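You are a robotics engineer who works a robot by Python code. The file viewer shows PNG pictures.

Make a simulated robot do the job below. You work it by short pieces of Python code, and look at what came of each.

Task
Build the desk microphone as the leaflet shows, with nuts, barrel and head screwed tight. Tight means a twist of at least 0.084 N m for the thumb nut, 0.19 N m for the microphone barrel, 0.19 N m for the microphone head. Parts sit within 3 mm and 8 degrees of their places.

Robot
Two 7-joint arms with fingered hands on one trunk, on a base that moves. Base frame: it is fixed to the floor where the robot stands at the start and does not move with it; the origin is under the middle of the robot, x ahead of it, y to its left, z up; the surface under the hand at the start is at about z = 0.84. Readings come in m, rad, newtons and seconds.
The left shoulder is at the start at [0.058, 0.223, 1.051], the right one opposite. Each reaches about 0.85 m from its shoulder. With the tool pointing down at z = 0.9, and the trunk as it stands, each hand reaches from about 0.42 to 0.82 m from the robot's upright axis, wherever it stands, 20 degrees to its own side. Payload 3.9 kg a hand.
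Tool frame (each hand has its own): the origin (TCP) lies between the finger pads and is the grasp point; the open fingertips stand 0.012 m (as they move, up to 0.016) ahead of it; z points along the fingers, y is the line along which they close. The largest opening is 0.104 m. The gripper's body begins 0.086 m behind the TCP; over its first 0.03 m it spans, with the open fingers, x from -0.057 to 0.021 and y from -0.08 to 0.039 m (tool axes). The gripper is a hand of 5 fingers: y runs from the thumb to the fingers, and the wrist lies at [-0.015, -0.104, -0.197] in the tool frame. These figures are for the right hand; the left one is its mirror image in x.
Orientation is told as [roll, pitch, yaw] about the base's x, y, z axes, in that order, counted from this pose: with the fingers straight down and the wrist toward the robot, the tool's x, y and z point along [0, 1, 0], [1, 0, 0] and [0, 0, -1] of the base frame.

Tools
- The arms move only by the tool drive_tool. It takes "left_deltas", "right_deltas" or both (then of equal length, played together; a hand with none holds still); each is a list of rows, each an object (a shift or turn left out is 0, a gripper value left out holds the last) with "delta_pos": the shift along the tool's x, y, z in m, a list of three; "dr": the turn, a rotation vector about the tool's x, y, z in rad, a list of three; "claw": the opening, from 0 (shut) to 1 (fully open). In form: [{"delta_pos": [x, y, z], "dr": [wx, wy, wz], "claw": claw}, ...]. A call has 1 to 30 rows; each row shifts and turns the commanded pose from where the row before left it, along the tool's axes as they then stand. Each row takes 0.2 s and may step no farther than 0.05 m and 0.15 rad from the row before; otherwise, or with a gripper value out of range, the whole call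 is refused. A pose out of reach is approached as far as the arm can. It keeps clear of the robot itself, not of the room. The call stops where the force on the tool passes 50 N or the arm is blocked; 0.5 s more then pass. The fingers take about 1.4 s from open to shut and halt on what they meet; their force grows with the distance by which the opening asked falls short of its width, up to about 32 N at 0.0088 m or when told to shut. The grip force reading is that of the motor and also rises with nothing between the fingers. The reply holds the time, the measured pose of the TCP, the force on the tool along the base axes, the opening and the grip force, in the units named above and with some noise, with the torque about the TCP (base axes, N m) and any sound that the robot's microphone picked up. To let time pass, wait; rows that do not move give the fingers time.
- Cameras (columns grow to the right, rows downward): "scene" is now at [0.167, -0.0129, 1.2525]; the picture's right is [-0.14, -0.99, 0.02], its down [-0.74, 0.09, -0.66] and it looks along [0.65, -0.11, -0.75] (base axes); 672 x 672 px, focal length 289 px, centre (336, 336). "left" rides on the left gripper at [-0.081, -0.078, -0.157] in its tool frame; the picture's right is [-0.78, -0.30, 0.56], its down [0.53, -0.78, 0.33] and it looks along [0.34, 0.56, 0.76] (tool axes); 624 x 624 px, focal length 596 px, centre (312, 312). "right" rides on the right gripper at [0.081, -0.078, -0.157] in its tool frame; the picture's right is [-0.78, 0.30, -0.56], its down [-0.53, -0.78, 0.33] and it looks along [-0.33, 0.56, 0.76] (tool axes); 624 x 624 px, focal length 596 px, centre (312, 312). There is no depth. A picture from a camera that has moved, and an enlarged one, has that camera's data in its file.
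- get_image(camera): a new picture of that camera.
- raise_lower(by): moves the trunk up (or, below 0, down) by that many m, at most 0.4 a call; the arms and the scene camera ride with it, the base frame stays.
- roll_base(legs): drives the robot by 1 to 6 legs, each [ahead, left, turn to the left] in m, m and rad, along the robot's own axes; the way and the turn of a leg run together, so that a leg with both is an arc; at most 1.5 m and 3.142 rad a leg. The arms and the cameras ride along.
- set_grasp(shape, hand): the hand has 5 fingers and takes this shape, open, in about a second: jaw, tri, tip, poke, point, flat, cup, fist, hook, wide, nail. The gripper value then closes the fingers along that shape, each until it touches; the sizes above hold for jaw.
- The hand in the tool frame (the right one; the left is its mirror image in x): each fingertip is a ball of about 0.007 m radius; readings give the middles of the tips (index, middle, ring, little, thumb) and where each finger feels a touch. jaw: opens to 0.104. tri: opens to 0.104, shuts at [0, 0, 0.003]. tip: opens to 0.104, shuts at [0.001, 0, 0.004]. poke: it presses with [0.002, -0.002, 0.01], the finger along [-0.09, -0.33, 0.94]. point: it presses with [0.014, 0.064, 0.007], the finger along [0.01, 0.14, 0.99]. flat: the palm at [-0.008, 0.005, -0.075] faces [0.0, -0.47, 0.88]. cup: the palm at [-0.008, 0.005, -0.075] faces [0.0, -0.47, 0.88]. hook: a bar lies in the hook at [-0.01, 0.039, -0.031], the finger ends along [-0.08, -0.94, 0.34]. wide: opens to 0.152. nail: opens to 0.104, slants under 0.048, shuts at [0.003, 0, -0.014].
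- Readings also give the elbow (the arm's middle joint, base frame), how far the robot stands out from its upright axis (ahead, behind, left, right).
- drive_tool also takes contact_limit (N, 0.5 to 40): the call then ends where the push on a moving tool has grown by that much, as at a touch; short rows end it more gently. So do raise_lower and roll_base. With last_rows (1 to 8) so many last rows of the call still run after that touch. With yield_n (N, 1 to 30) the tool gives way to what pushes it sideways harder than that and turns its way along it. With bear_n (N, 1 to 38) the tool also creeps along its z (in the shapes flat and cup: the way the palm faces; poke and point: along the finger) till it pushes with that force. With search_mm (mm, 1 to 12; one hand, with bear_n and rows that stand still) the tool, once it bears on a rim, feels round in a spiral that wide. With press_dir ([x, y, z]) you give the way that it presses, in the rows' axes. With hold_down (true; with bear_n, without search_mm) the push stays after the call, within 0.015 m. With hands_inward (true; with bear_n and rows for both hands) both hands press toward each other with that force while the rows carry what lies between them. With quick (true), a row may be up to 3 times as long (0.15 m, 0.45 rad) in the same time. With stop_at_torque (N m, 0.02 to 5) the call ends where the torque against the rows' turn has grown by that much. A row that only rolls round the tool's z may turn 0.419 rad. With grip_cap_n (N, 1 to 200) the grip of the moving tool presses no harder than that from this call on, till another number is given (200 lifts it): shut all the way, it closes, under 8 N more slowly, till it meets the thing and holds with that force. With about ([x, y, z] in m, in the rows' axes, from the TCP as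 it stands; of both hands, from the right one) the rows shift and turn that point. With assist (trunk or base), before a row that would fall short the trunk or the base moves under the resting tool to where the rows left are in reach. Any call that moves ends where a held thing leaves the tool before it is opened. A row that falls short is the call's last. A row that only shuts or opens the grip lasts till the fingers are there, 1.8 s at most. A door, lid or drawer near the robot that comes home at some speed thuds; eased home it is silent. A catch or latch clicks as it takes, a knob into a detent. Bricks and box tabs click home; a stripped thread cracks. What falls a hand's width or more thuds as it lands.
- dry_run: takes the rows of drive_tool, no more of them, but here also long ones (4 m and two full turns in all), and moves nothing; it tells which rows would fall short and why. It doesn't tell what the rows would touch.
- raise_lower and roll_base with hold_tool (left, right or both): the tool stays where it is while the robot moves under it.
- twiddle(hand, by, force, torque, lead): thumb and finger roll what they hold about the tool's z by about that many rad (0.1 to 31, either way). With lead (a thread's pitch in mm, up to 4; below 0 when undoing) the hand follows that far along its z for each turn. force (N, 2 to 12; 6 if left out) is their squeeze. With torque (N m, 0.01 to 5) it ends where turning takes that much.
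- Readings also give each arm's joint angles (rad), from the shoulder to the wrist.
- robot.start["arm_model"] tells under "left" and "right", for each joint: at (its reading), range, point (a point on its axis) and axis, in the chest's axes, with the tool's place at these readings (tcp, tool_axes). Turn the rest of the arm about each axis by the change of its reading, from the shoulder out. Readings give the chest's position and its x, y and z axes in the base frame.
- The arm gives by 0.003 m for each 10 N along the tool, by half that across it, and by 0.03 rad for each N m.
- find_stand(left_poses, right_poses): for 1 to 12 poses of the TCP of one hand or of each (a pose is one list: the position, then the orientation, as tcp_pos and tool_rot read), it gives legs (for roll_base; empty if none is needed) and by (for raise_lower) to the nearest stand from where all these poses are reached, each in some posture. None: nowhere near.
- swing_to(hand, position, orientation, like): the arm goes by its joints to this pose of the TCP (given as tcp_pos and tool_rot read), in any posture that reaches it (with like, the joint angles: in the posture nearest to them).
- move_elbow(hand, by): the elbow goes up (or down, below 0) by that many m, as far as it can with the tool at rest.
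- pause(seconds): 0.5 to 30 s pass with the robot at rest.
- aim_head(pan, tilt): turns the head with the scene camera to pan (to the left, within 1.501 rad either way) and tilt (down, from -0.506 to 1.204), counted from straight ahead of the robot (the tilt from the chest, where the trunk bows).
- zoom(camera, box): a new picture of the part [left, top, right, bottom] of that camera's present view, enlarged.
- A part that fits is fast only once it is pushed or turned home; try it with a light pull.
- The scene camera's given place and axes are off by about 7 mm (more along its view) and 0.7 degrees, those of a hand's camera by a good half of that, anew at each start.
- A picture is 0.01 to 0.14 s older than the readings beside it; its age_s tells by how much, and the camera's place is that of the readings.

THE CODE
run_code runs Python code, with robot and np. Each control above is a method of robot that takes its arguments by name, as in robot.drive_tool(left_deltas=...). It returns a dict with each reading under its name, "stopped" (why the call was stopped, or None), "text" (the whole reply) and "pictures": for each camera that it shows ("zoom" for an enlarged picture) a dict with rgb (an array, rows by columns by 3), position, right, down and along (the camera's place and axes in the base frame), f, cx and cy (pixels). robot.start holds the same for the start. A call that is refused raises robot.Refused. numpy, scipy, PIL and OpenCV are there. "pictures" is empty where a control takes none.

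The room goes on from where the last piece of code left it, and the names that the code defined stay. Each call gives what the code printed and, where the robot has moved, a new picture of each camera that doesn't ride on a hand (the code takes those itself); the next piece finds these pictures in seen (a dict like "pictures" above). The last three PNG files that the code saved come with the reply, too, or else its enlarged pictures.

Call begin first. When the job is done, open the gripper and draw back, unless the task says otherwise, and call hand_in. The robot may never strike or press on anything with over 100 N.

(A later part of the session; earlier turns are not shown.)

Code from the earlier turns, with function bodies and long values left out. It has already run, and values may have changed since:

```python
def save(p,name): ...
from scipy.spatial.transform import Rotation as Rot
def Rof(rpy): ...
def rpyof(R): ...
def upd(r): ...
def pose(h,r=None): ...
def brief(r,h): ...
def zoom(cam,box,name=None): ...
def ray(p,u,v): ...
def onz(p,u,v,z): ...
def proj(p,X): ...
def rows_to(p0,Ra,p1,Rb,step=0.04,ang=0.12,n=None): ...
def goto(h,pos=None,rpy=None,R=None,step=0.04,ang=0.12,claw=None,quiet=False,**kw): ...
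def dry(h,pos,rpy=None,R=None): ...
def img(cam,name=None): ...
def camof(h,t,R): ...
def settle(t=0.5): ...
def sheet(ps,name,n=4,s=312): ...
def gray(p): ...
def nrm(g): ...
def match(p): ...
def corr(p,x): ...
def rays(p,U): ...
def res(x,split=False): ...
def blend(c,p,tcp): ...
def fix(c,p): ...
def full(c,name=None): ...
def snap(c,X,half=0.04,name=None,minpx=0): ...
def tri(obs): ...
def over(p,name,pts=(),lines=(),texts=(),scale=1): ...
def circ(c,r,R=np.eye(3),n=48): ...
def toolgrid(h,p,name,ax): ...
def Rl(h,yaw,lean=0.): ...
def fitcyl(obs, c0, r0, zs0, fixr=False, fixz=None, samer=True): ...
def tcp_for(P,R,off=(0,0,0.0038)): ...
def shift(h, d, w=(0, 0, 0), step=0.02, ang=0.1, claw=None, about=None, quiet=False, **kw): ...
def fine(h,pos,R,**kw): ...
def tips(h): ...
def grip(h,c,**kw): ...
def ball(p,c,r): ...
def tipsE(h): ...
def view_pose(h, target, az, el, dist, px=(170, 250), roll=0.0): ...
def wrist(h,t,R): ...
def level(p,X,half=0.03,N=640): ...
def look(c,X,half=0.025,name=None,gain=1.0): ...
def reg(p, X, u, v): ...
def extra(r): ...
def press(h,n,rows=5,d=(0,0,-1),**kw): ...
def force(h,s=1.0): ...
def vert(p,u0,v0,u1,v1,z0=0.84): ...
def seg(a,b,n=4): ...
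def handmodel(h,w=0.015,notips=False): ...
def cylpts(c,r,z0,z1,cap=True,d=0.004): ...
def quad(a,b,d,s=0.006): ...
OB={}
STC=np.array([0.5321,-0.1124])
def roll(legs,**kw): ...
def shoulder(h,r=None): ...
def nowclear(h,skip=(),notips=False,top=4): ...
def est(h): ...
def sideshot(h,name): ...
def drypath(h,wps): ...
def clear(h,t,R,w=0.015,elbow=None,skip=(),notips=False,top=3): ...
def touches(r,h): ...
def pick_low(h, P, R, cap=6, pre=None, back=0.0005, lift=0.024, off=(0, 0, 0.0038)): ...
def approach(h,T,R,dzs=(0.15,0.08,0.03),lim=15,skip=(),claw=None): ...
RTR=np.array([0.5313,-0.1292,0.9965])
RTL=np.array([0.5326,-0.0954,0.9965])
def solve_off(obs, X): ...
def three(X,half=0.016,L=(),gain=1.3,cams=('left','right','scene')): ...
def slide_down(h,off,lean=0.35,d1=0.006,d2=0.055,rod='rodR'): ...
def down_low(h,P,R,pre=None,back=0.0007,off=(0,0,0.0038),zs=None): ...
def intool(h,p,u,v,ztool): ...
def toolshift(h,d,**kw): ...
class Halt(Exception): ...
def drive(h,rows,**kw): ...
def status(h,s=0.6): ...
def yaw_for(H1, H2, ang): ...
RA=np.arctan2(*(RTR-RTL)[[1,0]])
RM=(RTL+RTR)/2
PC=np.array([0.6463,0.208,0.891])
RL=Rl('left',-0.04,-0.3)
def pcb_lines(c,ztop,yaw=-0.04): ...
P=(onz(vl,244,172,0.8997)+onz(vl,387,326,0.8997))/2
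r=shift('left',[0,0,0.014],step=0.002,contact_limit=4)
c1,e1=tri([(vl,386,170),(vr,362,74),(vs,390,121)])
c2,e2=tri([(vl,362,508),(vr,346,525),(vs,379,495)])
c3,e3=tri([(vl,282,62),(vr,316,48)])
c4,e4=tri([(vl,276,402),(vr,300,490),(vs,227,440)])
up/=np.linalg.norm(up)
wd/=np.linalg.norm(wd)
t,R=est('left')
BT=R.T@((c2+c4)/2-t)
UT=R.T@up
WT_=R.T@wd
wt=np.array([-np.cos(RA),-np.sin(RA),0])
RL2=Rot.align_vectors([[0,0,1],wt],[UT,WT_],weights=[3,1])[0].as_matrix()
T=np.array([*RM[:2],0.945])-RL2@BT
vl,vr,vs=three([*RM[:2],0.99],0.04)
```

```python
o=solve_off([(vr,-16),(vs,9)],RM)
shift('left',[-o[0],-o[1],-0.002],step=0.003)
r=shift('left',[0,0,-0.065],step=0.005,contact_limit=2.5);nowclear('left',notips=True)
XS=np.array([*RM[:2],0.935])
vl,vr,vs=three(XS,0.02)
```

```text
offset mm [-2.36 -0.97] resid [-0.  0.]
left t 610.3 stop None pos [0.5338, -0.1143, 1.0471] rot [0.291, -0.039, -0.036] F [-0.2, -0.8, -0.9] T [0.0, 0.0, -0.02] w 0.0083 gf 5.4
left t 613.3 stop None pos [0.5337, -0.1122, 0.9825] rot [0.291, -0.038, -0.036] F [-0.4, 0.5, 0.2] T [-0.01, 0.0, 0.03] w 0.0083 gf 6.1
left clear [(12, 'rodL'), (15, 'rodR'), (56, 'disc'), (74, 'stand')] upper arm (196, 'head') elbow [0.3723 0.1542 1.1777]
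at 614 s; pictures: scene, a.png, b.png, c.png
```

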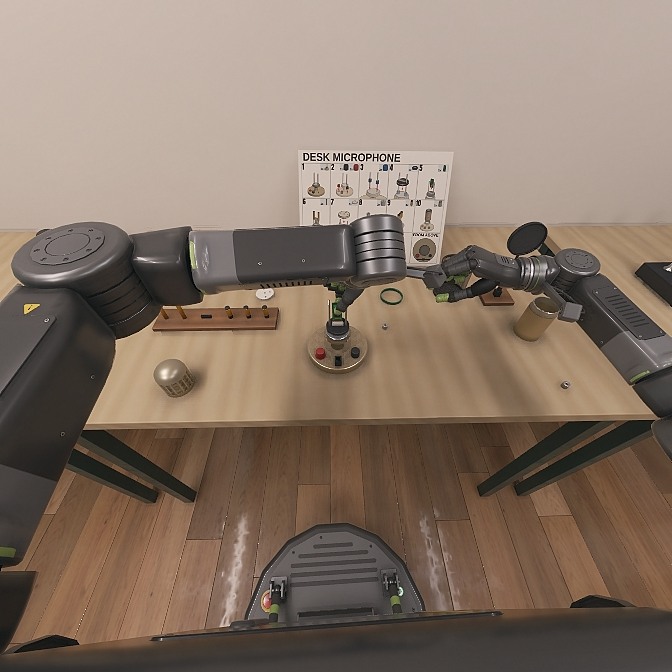

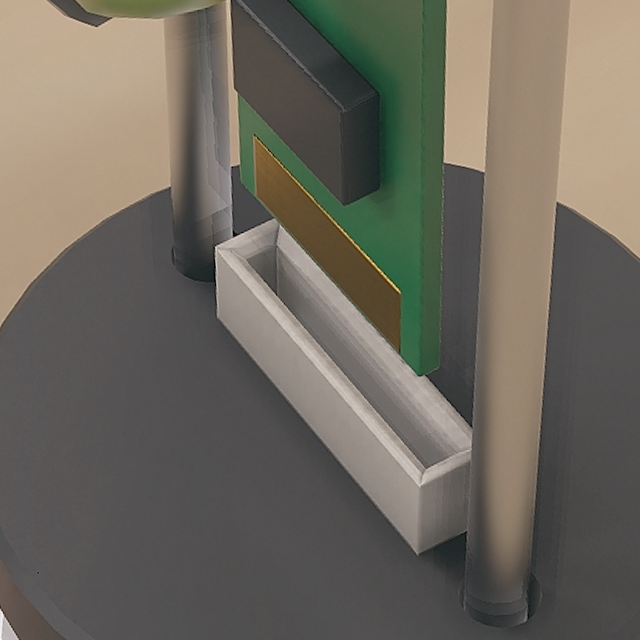

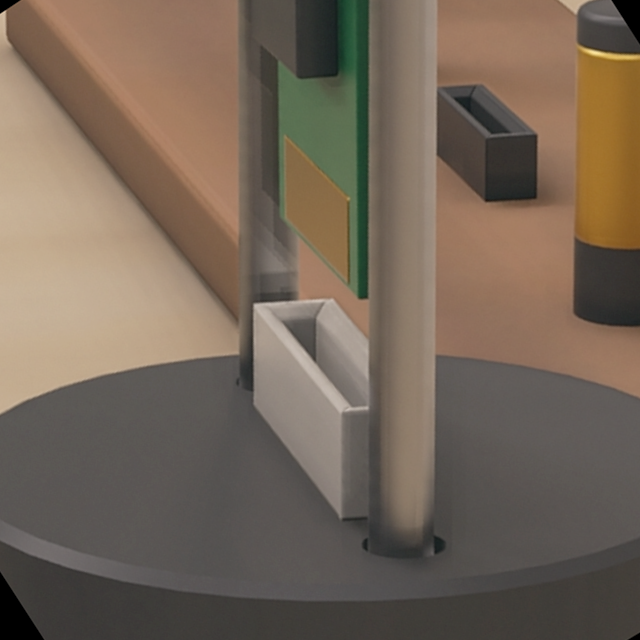

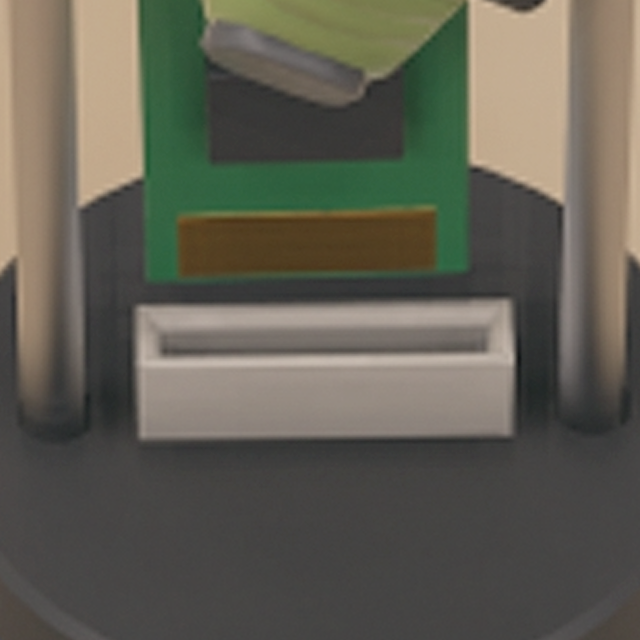

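```python
o=solve_off([(vr,-9),(vs,-18),(vl,-12)],XS)
shift('left',[-o[0],-o[1],-0.0035],step=0.003)
vl,vr,vs=three(XS,0.02)
```

```text
offset mm [-0.2   1.12] resid [ 0.06  0.02 -0.06]
left t 614.6 stop None pos [0.5318, -0.1131, 0.9783] rot [0.29, -0.038, -0.035] F [-0.3, 0.5, 0.0] T [-0.03, 0.0, -0.01] w 0.0083 gf 6.4
at 615 s; pictures: scene, a.png, b.png, c.png
```

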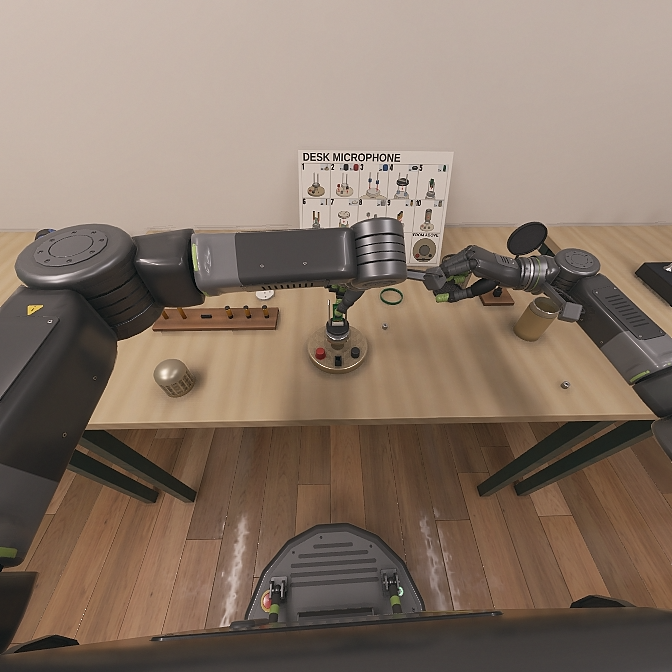

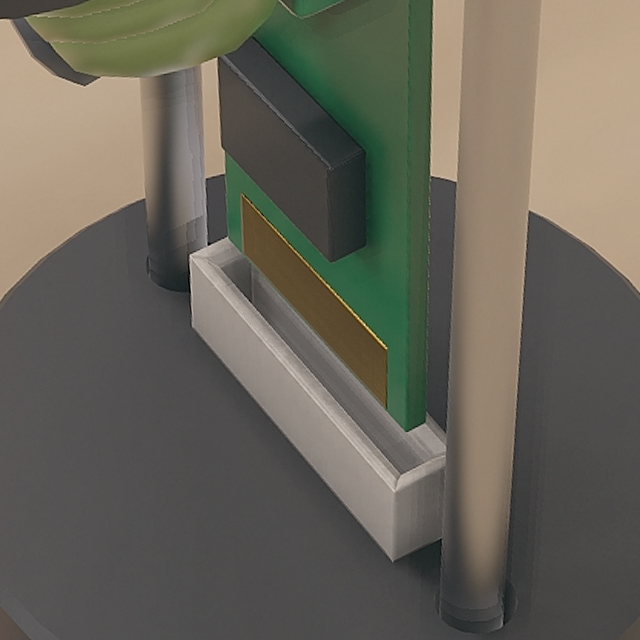

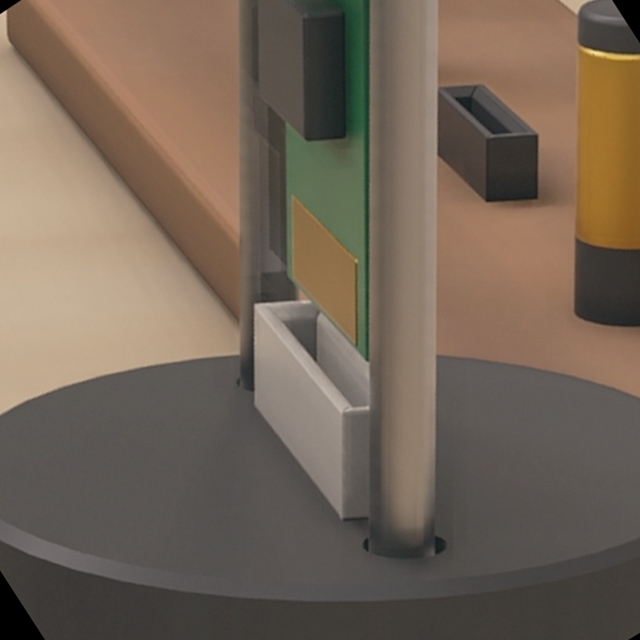

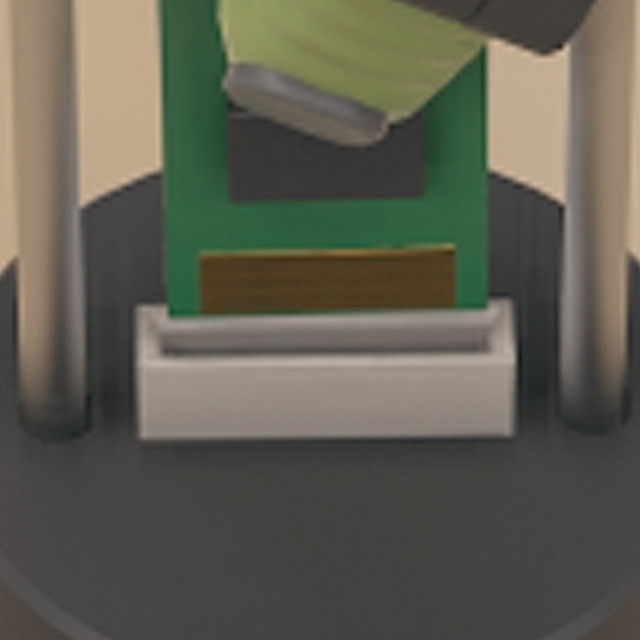

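```python
r=shift('left',[0,0.0001,-0.013],step=0.0008,contact_limit=3);status('left')
vl,vr,vs=three(XS,0.02)
```

```text
left t 619.2 stop stopped in row 17 (left hand): the force on the tool changed by as much as was asked; the commanded pose now lies on the row's line, as far along as the tool got pos [0.5342, -0.1133, 0.9691] rot [0.29, -0.038, -0.035] F [-0.3, 0.1, 1.9] T [0.03, -0.02, -0.01] w 0.0085 gf 6.3
['left_touch: [[-0.0002, 0.0058, 0.0036], -, -, -, [-0.0002, -0.006, 0.0034]]']
  tips [-0.001, 0.0107, 0.0038] [0.0079, -0.0026, -0.0592] [-0.0002, -0.0122, 0.0034] w 0.0085 gf 6.2 F [0.05, 0.0, 1.67] z 0.9691
at 620 s; pictures: scene, a.png, b.png, c.png
```

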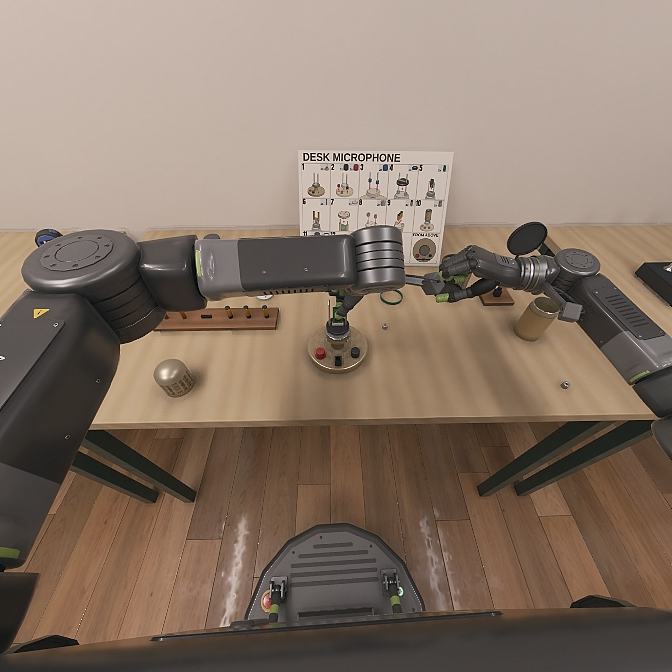

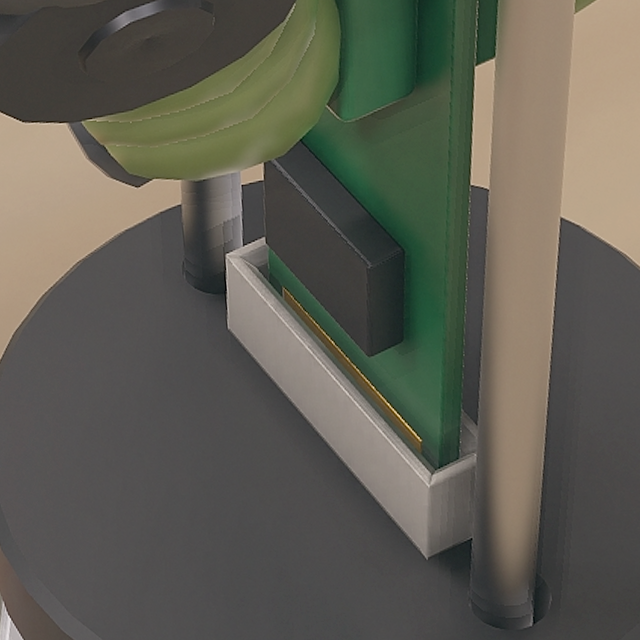

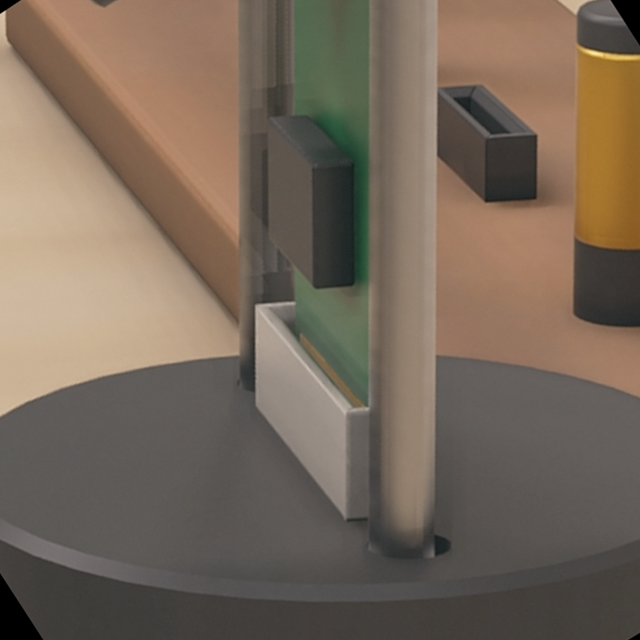

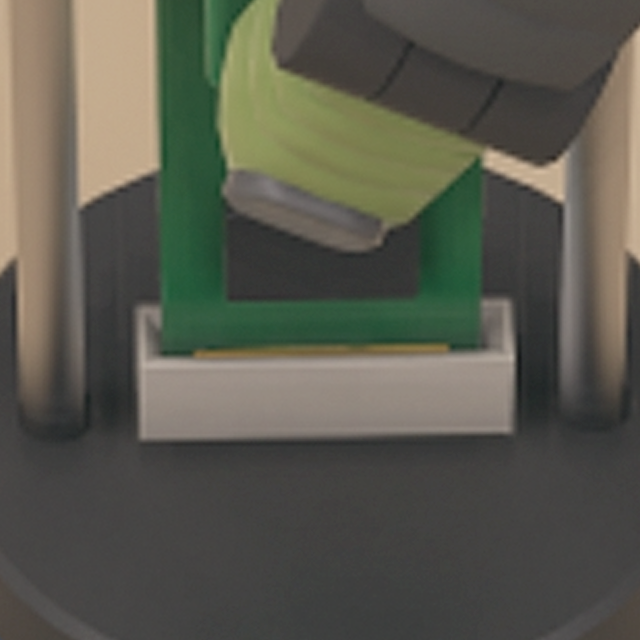

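```python
press('left',5,rows=6)
vr=look('right',XS,0.02,'c.png',gain=1.3)
shift('left',[0,0,0.0022]);status('left')
grip('left',0.2)
shift('left',[0,0,0.045],step=0.006,contact_limit=3)
shift('left',[0,0.03,0.03],step=0.02)
vr,vs=three([*RM[:2],0.955],0.05,cams=('right','scene'))
```

```text
left t 621.6 stop None pos [0.5337, -0.1137, 0.9678] rot [0.289, -0.038, -0.033] F [-0.5, 0.6, 4.0] T [0.02, 0.01, 0.01] w 0.0085 gf 5.6
  mean [-0.13, 0.1, 3.78]
left t 622.0 stop None pos [0.5327, -0.1138, 0.9691] rot [0.289, -0.037, -0.035] F [-0.6, -0.2, 1.4] T [-0.04, 0.02, -0.03] w 0.0085 gf 5.8
['left_touch: [[-0.0012, 0.0064, 0.004], -, -, -, [0.0001, -0.0064, 0.003]]']
  tips [-0.001, 0.0107, 0.0038] [0.0079, -0.0026, -0.0592] [-0.0002, -0.0122, 0.0034] w 0.0085 gf 6.1 F [0.31, 0.25, 2.32] z 0.969
left t 624.1 stop None pos [0.534, -0.1149, 0.9685] rot [0.289, -0.037, -0.035] F [-0.1, -0.9, -1.2] T [0.0, -0.03, -0.01] w 0.0209 gf 0.1
['left_fingertips: [[0.0004, 0.018, 0.0038], [0.0097, -0.0045, -0.0476], [0.0251, -0.0079, -0.0572], [0.0361, -0.0078, -0.0611], [-0.0001, -0.0171, 0.0024]]']
left t 626.4 stop None pos [0.5332, -0.1126, 1.0132] rot [0.287, -0.039, -0.033] F [-0.2, -0.5, 0.3] T [-0.03, 0.01, -0.02] w 0.021 gf 0.1
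left t 627.4 stop None pos [0.5334, -0.0846, 1.043] rot [0.287, -0.039, -0.033] F [1.1, -0.4, 0.0] T [0.02, 0.01, 0.0] w 0.021 gf 0.0
at 628 s; pictures: scene, c.png, a.png, b.png
```

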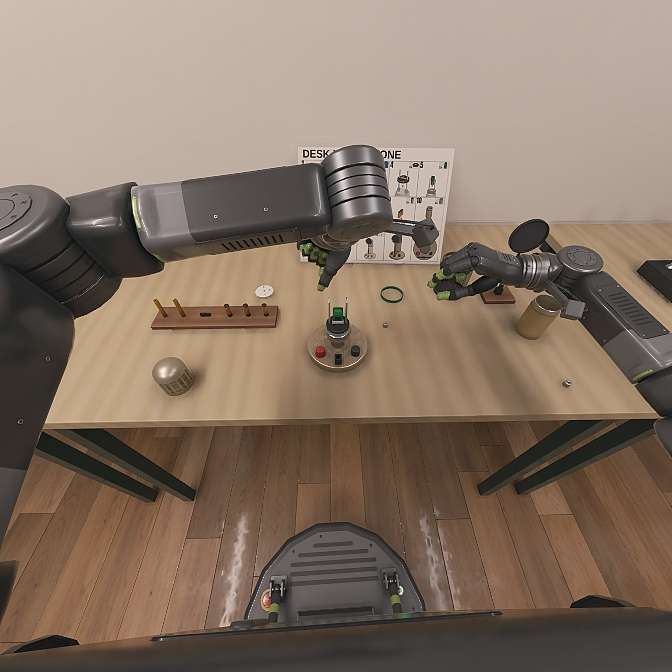

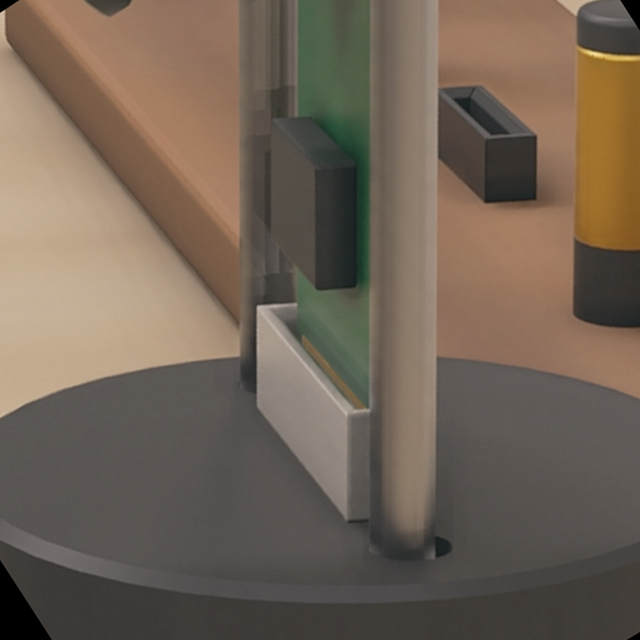

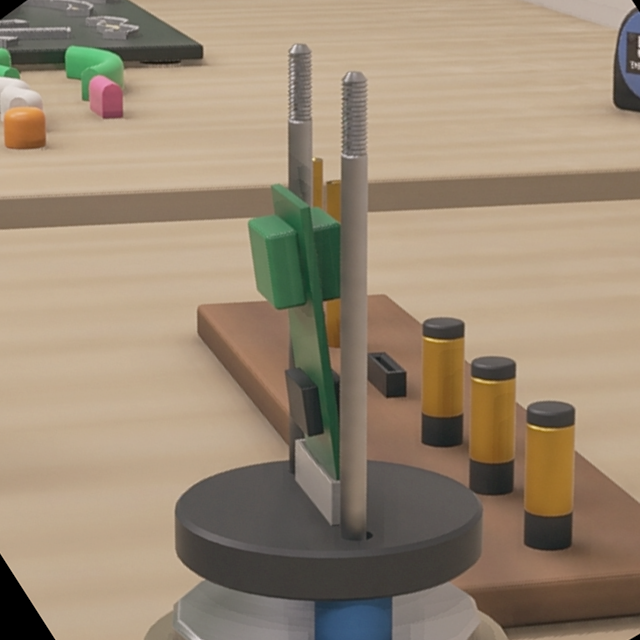

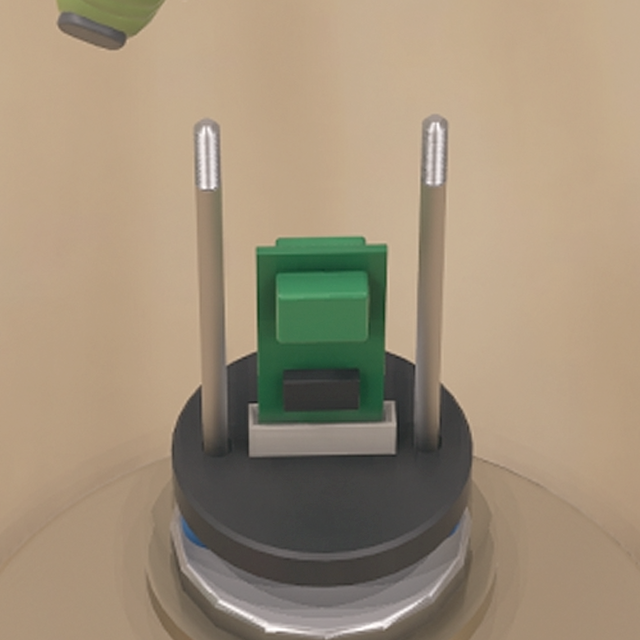

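```python
TP=np.array([0.5335,-0.1135,0.970])
goto('left',TP+[-0.005,0,0.05],R=RL2,claw=0.26)
settle();t,R=est('left');r=shift('left',TP+[-0.005,0,0]-t,step=0.006,contact_limit=2.5)
XB=np.array([*RM[:2],0.955])
vr,vl=three(XB,0.035,cams=('right','left'))
```

```text
left t 628.7 stop None pos [0.5291, -0.1111, 1.0202] rot [0.29, -0.039, -0.035] F [0.1, 0.4, 0.8] T [0.0, 0.03, 0.0] w 0.0264 gf 0.1
left t 631.7 stop None pos [0.5289, -0.1144, 0.9711] rot [0.29, -0.038, -0.033] F [0.4, -0.5, 0.3] T [-0.03, -0.03, 0.0] w 0.0264 gf 0.0
at 632 s; pictures: scene, a.png, b.png
```

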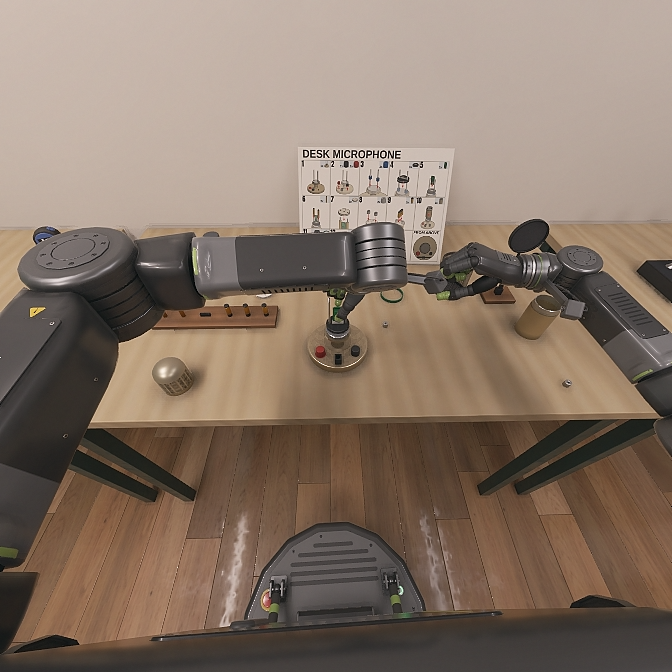

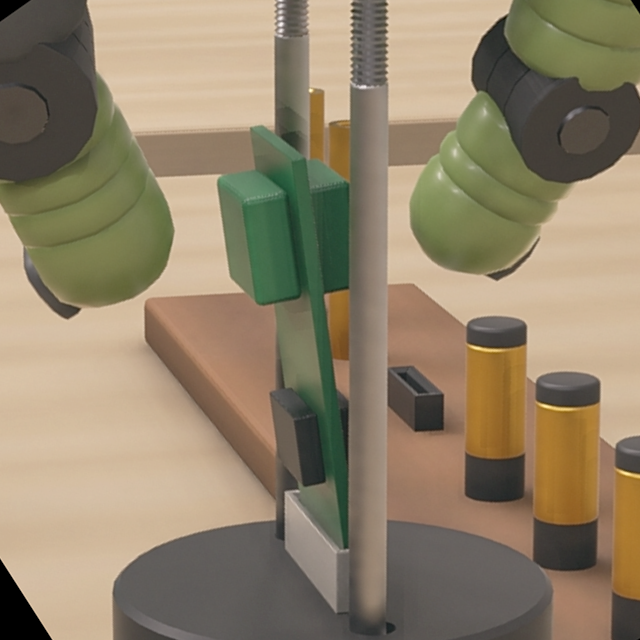

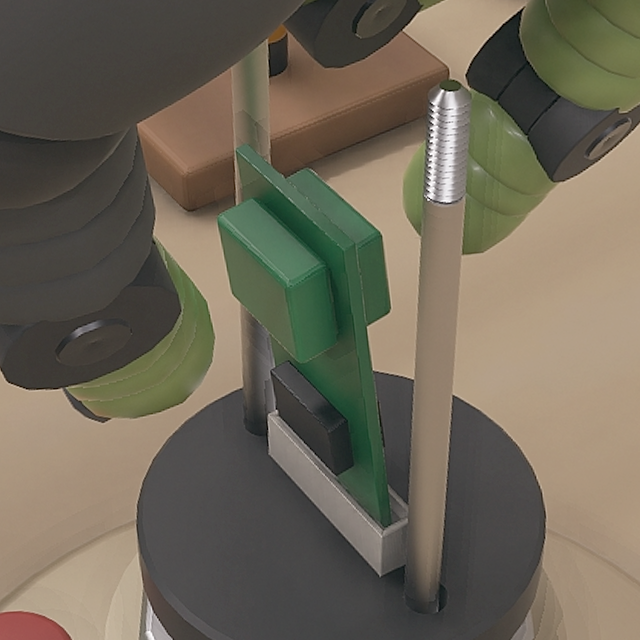

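```python
shift('left',[0.006,-0.0002,0],step=0.002)
shift('left',[0.004,-0.0002,0],step=0.0005)
vr,vl=three(XB,0.035,cams=('right','left'))
```

```text
left t 633.2 stop None pos [0.5342, -0.1144, 0.9696] rot [0.289, -0.037, -0.034] F [-0.6, 0.4, 0.7] T [-0.04, -0.03, 0.02] w 0.0264 gf 0.1
left t 635.2 stop None pos [0.5385, -0.1145, 0.97] rot [0.289, -0.037, -0.034] F [0.4, -0.2, 0.0] T [0.01, -0.01, 0.02] w 0.0264 gf 0.1
at 636 s; pictures: scene, a.png, b.png
```

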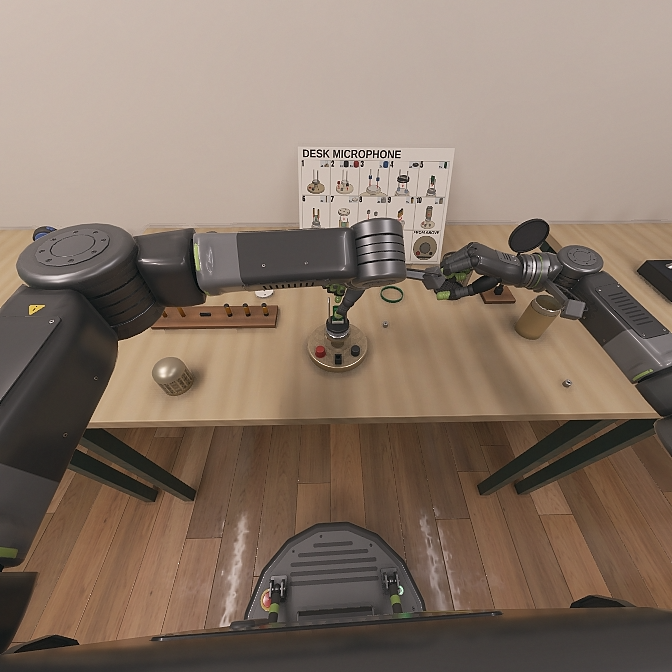

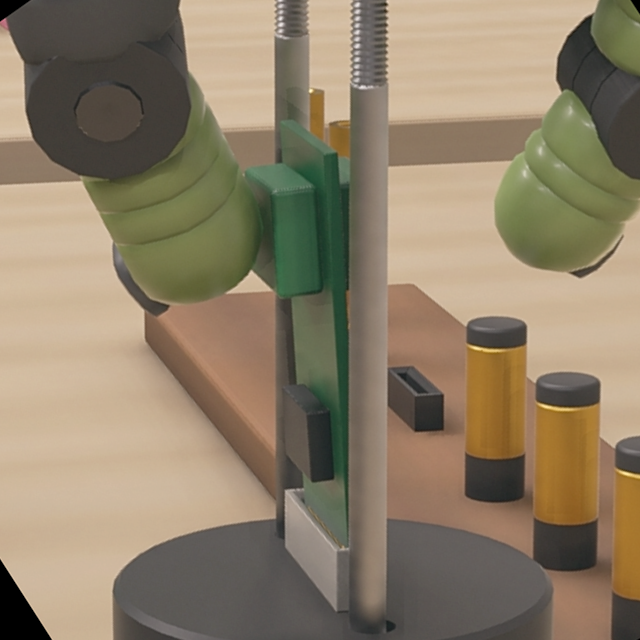

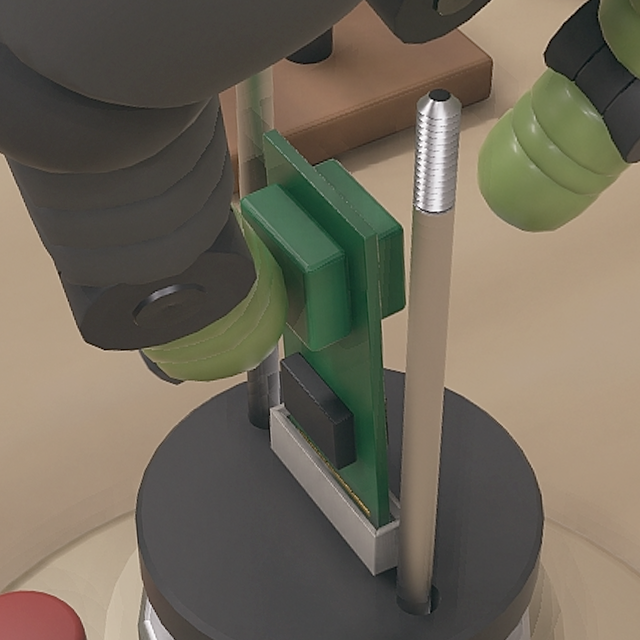

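```python
shift('left',[0.002,-0.0001,0],step=0.0003)
settle();vr=look('right',XB,0.035,'a.png',gain=1.3)
shift('left',[-0.005,0.0002,0],step=0.0007)
settle(1.0);vr=look('right',XB,0.035,'b.png',gain=1.3)
```

```text
left t 637.3 stop None pos [0.54, -0.1142, 0.9708] rot [0.289, -0.037, -0.036] F [0.2, -0.5, 0.0] T [0.0, 0.01, -0.01] w 0.0264 gf 0.1
left t 639.6 stop None pos [0.5366, -0.1132, 0.9687] rot [0.289, -0.038, -0.034] F [0.0, -1.2, 0.4] T [0.0, -0.02, -0.01] w 0.0264 gf 0.2
at 641 s; pictures: scene, a.png, b.png
```

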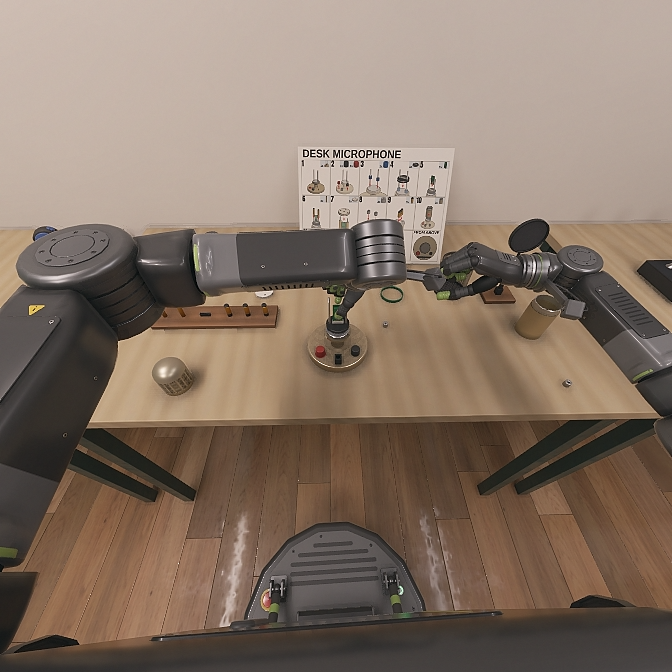

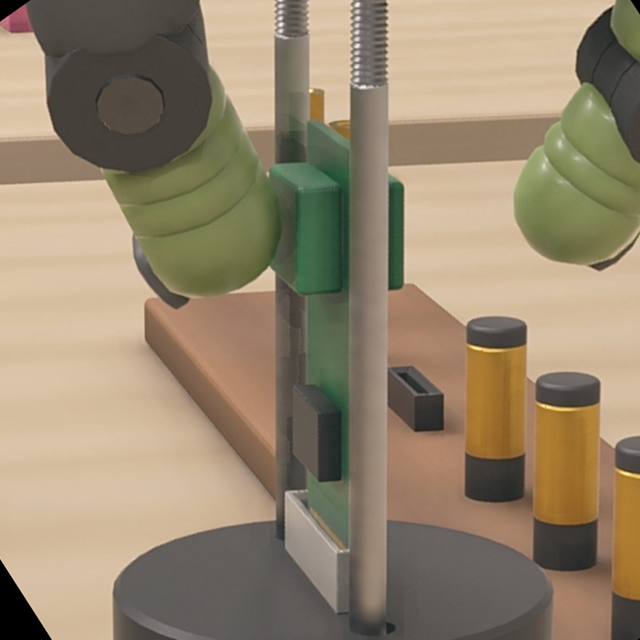

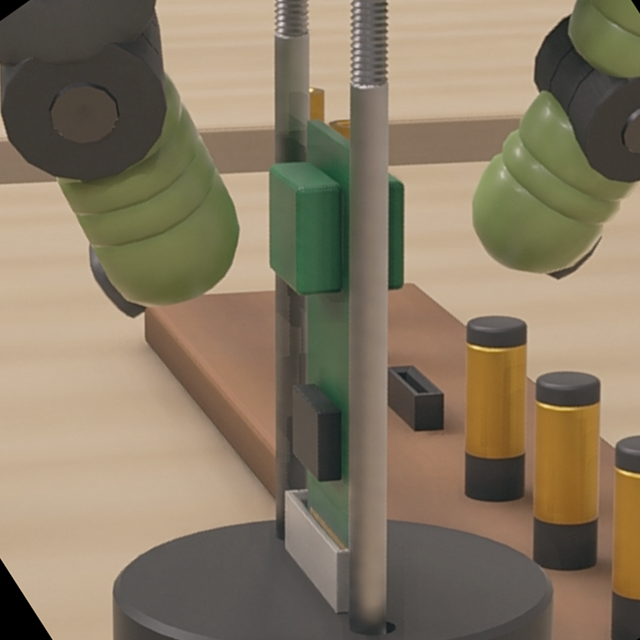

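```python
shift('left',[-0.002,0,0],step=0.001)
shift('left',[0,0,0.05],step=0.006,contact_limit=3)
shift('left',[0,0.04,0.03],step=0.02)
OB['pcb']=np.vstack([quad((STC[0]+dx,STC[1]-0.01,0.93),(STC[0]+dx,STC[1]+0.01,0.93),(STC[0]+dx,STC[1]-0.01,0.976 if dx==0 else 0.972),0.003) for dx in (-0.006,0,0.006)])
TB=np.array([0.649,0.283,0.88])
goto('left',[0.63,0.27,1.02],R=Rl('left',-0.45,0),claw=0.2)
goto('left',[0.63,0.275,0.97],R=Rl('left',-0.45,0));nowclear('left')
vl,vs,vr=three(TB,0.05,cams=('left','scene','right'))
```

```text
left t 641.3 stop None pos [0.5347, -0.1148, 0.9698] rot [0.289, -0.038, -0.034] F [-0.1, -0.6, 0.2] T [0.02, 0.01, -0.06] w 0.0264 gf 0.0
left t 643.8 stop None pos [0.5333, -0.113, 1.0195] rot [0.289, -0.038, -0.034] F [-0.1, 1.0, 0.9] T [0.04, -0.01, 0.01] w 0.0264 gf 0.0
left t 644.8 stop None pos [0.5336, -0.0733, 1.0502] rot [0.287, -0.039, -0.036] F [-0.2, 1.1, 0.9] T [0.03, 0.02, 0.03] w 0.0264 gf 0.1
left t 647.3 stop None pos [0.6298, 0.2699, 1.0206] rot [0.001, -0.002, -0.444] F [0.2, -0.7, -0.9] T [0.02, 0.03, 0.0] w 0.0203 gf 0.2
left t 648.1 stop None pos [0.6314, 0.2757, 0.968] rot [0.0, 0.0, -0.452] F [-0.6, 0.4, 0.4] T [0.01, 0.0, -0.06] w 0.0203 gf 0.1
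left clear [(50, 'rack'), (129, 'head'), (333, 'rodL'), (339, 'stand')] upper arm (251, 'head') elbow [0.2496 0.4037 1.1347]
at 649 s; pictures: scene, a.png, b.png, c.png
```

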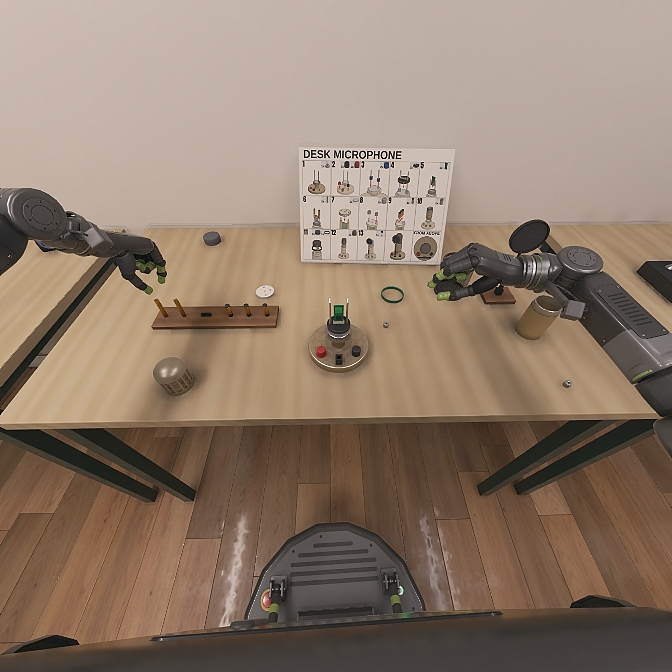

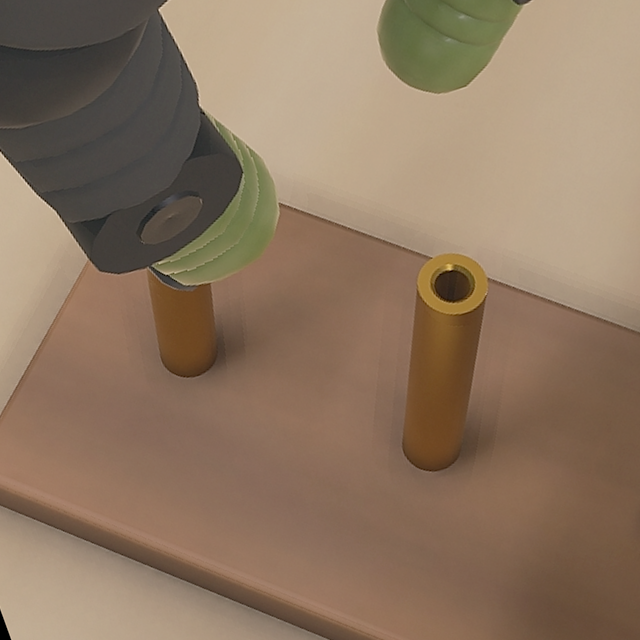

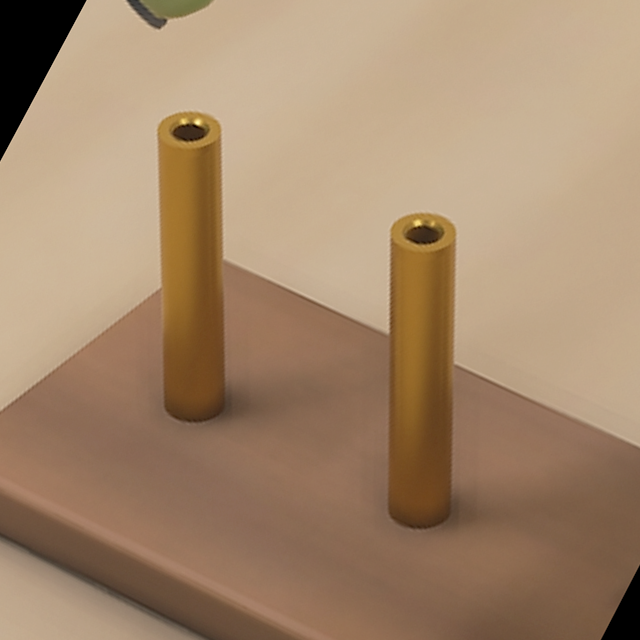

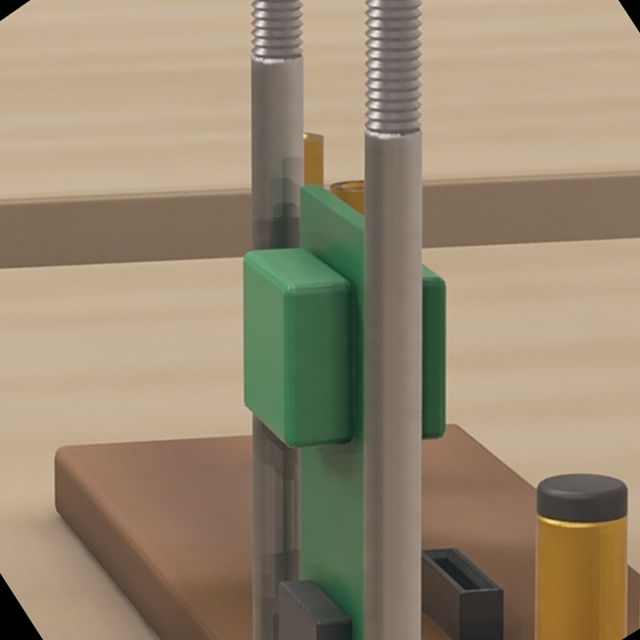

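```python
A_,e=tri([(vl,452.5,283.5),(vs,423,232)]);print('t2 top',A_,e)
B_,e=tri([(vl,431,445),(vs,419,508)]);print('t2 foot',B_,e)
print('t1 foot',tri([(vl,188,353),(vs,194,403)]))
print('t1 top',onz(vs,190,129,A_[2]))
print('dia',np.linalg.norm(onz(vl,417,283.5,A_[2])-onz(vl,488,283.5,A_[2])),'hole',np.linalg.norm(onz(vl,436,286,A_[2])-onz(vl,469,286,A_[2])))
```

```text
t2 top [0.6471 0.2625 0.9067] [0.22 0.22]
t2 foot [0.6472 0.2626 0.8529] [0.15 0.15]
t1 foot (array([0.6488, 0.3073, 0.8529]), array([0.2, 0.2]))
t1 top [0.6489 0.3075 0.9067]
dia 0.009998529810082816 hole 0.00464358417143251
at 649 s; pictures: none, as the robot has not moved
```

```python
T2=np.array([0.6471,0.2625,0.9067]);T1=np.array([0.6489,0.3075,0.9067])
RL=Rl('left',-0.04,-0.2);POFF=(0,-0.001,0.0035)
T=tcp_for(T2-[0,0,0.0065],RL,POFF)
print(clear('left',T,RL,0.02,notips=True))
for rod in (RTR,RTL):
    Tf=tcp_for([*rod[:2],0.9745],RL,POFF);print(clear('left',Tf,RL,0.006,notips=True,top=4))
goto('left',T+[0,0,0.045],R=RL);goto('left',T+[0,0,0.02],R=RL,step=0.015)
settle();vl=look('left',T2,0.02,gain=1.2);over(vl,'a.png',lines=[circ(T2,0.005)])
```

```text
[(12, 'rack'), (113, 'head'), (220, 'rodL')]
[(3, 'rodR'), (13, 'pcb'), (16, 'rodL'), (51, 'disc')]
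[(3, 'rodL'), (11, 'pcb'), (26, 'rodR'), (51, 'disc')]
left t 650.0 stop None pos [0.6471, 0.2613, 0.9504] rot [0.2, 0.004, -0.044] F [-0.8, -0.4, -0.5] T [-0.02, 0.02, 0.05] w 0.0203 gf 0.0
left t 650.9 stop None pos [0.6468, 0.2622, 0.9229] rot [0.198, 0.0, -0.044] F [-0.7, 0.3, 0.0] T [0.03, -0.03, -0.02] w 0.0203 gf 0.0
at 651 s; pictures: scene, a.png
```

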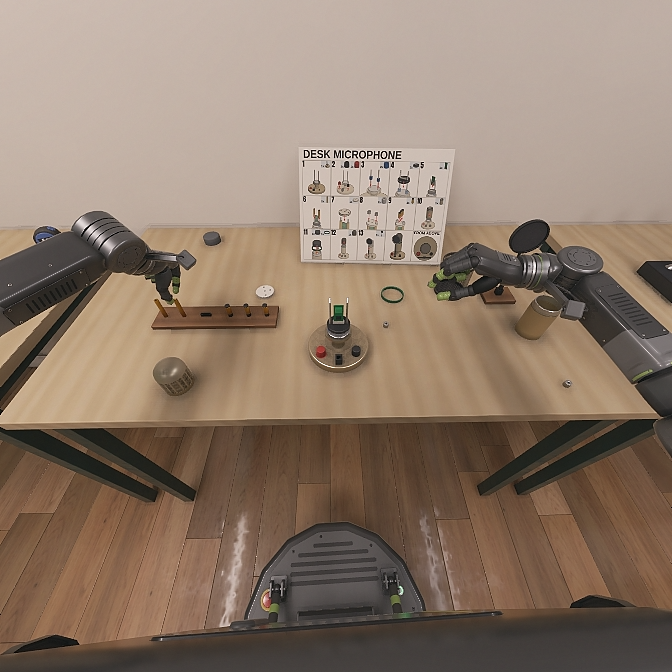

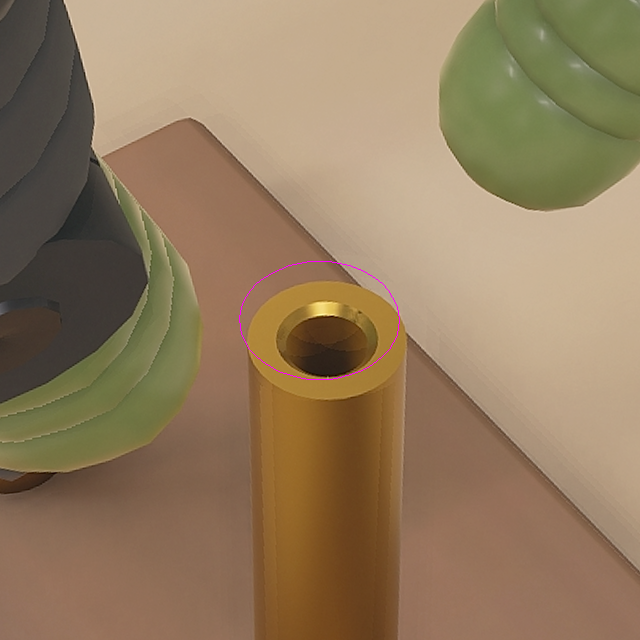

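```python
def grab_top(h,v,u_,v_,ztop,depth,R,cap,off=POFF):
    P=onz(v,u_,v_,ztop);t,Ra=est(h);T=tcp_for([P[0],P[1],ztop-depth],R,off)
    r=shift(h,T-t,Rot.from_matrix(R@Ra.T).as_rotvec(),step=0.005,contact_limit=2.5)
    if r['stopped']: raise Halt('touch')
    settle();t,Ra=est(h);c=t+Ra@np.array(off)+[0,0,depth]
    v2=look(h,c,0.02,gain=1.2);return v2,c
vl,c=grab_top('left',vl,327,340,0.9062,0.0065,RL,4)
over(vl,'a.png',lines=[circ(c,0.005)]+[ball(vl,q,0.007) for q in tipsE('left')])
```

```text
left t 653.2 stop None pos [0.6501, 0.2608, 0.9045] rot [0.198, 0.001, -0.035] F [-0.6, -1.4, 0.3] T [0.01, 0.03, 0.0] w 0.0203 gf 0.0
at 654 s; pictures: scene, a.png
```

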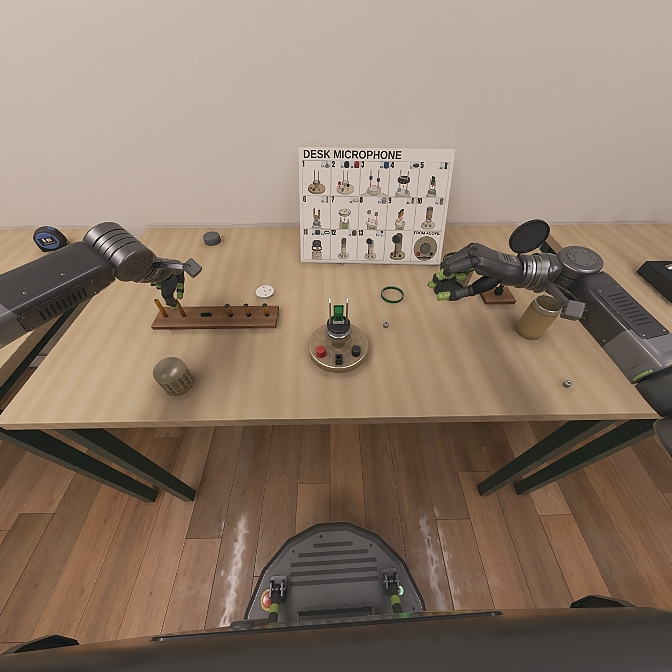

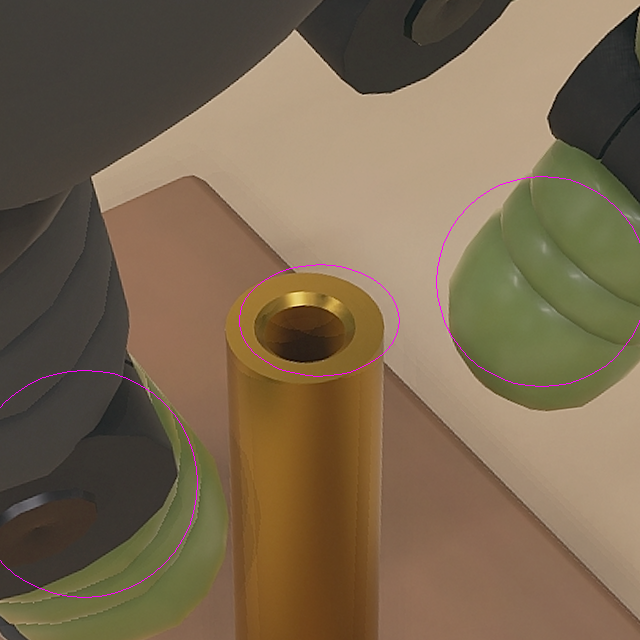

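```python
P=onz(vl,305,327,c[2]);shift('left',P-c)
grip('left',0.0,grip_cap_n=4);status('left')
r=shift('left',[0,0,0.03],step=0.002,contact_limit=3);status('left')
vl,vs=three(T2-[0,0,0.015],0.05,cams=('left','scene'))
```

```text
left t 654.3 stop None pos [0.6491, 0.2604, 0.9049] rot [0.2, 0.002, -0.036] F [0.3, -0.7, -0.3] T [-0.01, -0.03, -0.03] w 0.0203 gf 0.1
left t 655.6 stop None pos [0.6492, 0.2606, 0.9047] rot [0.201, 0.001, -0.034] F [-0.3, 0.0, 0.2] T [-0.01, 0.0, 0.01] w 0.0015 gf 3.4
['left_fingertips: [[-0.0021, 0.0066, 0.0057], [0.0091, -0.0043, -0.0514], [0.0253, -0.0072, -0.0595], [0.0357, -0.0084, -0.0642], [0.0002, -0.0101, 0.0038]]', 'left_touch: [[0.0012, 0.0031, 0.005], -, -, -, [0.0019, -0.0041, 0.0029]]']
['left_touch: [[0.0008, 0.0026, 0.0048], -, -, -, [0.0024, -0.0042, 0.0038]]']
  tips [-0.0019, 0.0081, 0.0055] [0.0092, -0.0039, -0.0527] [0.0002, -0.0101, 0.0038] w 0.0 gf 3.3 F [0.32, 0.07, 0.65] z 0.905
left t 659.5 stop None pos [0.6474, 0.2606, 0.9356] rot [0.198, 0.002, -0.038] F [0.2, -0.1, 0.7] T [0.0, 0.01, 0.0] w 0.0 gf 4.3
[]
  tips [-0.0026, 0.0027, 0.0035] [0.0082, -0.0026, -0.0558] [-0.0003, -0.0057, 0.0025] w 0.0 gf 3.7 F [0.07, -0.26, 0.1] z 0.9352
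at 661 s; pictures: scene, a.png, b.png
```

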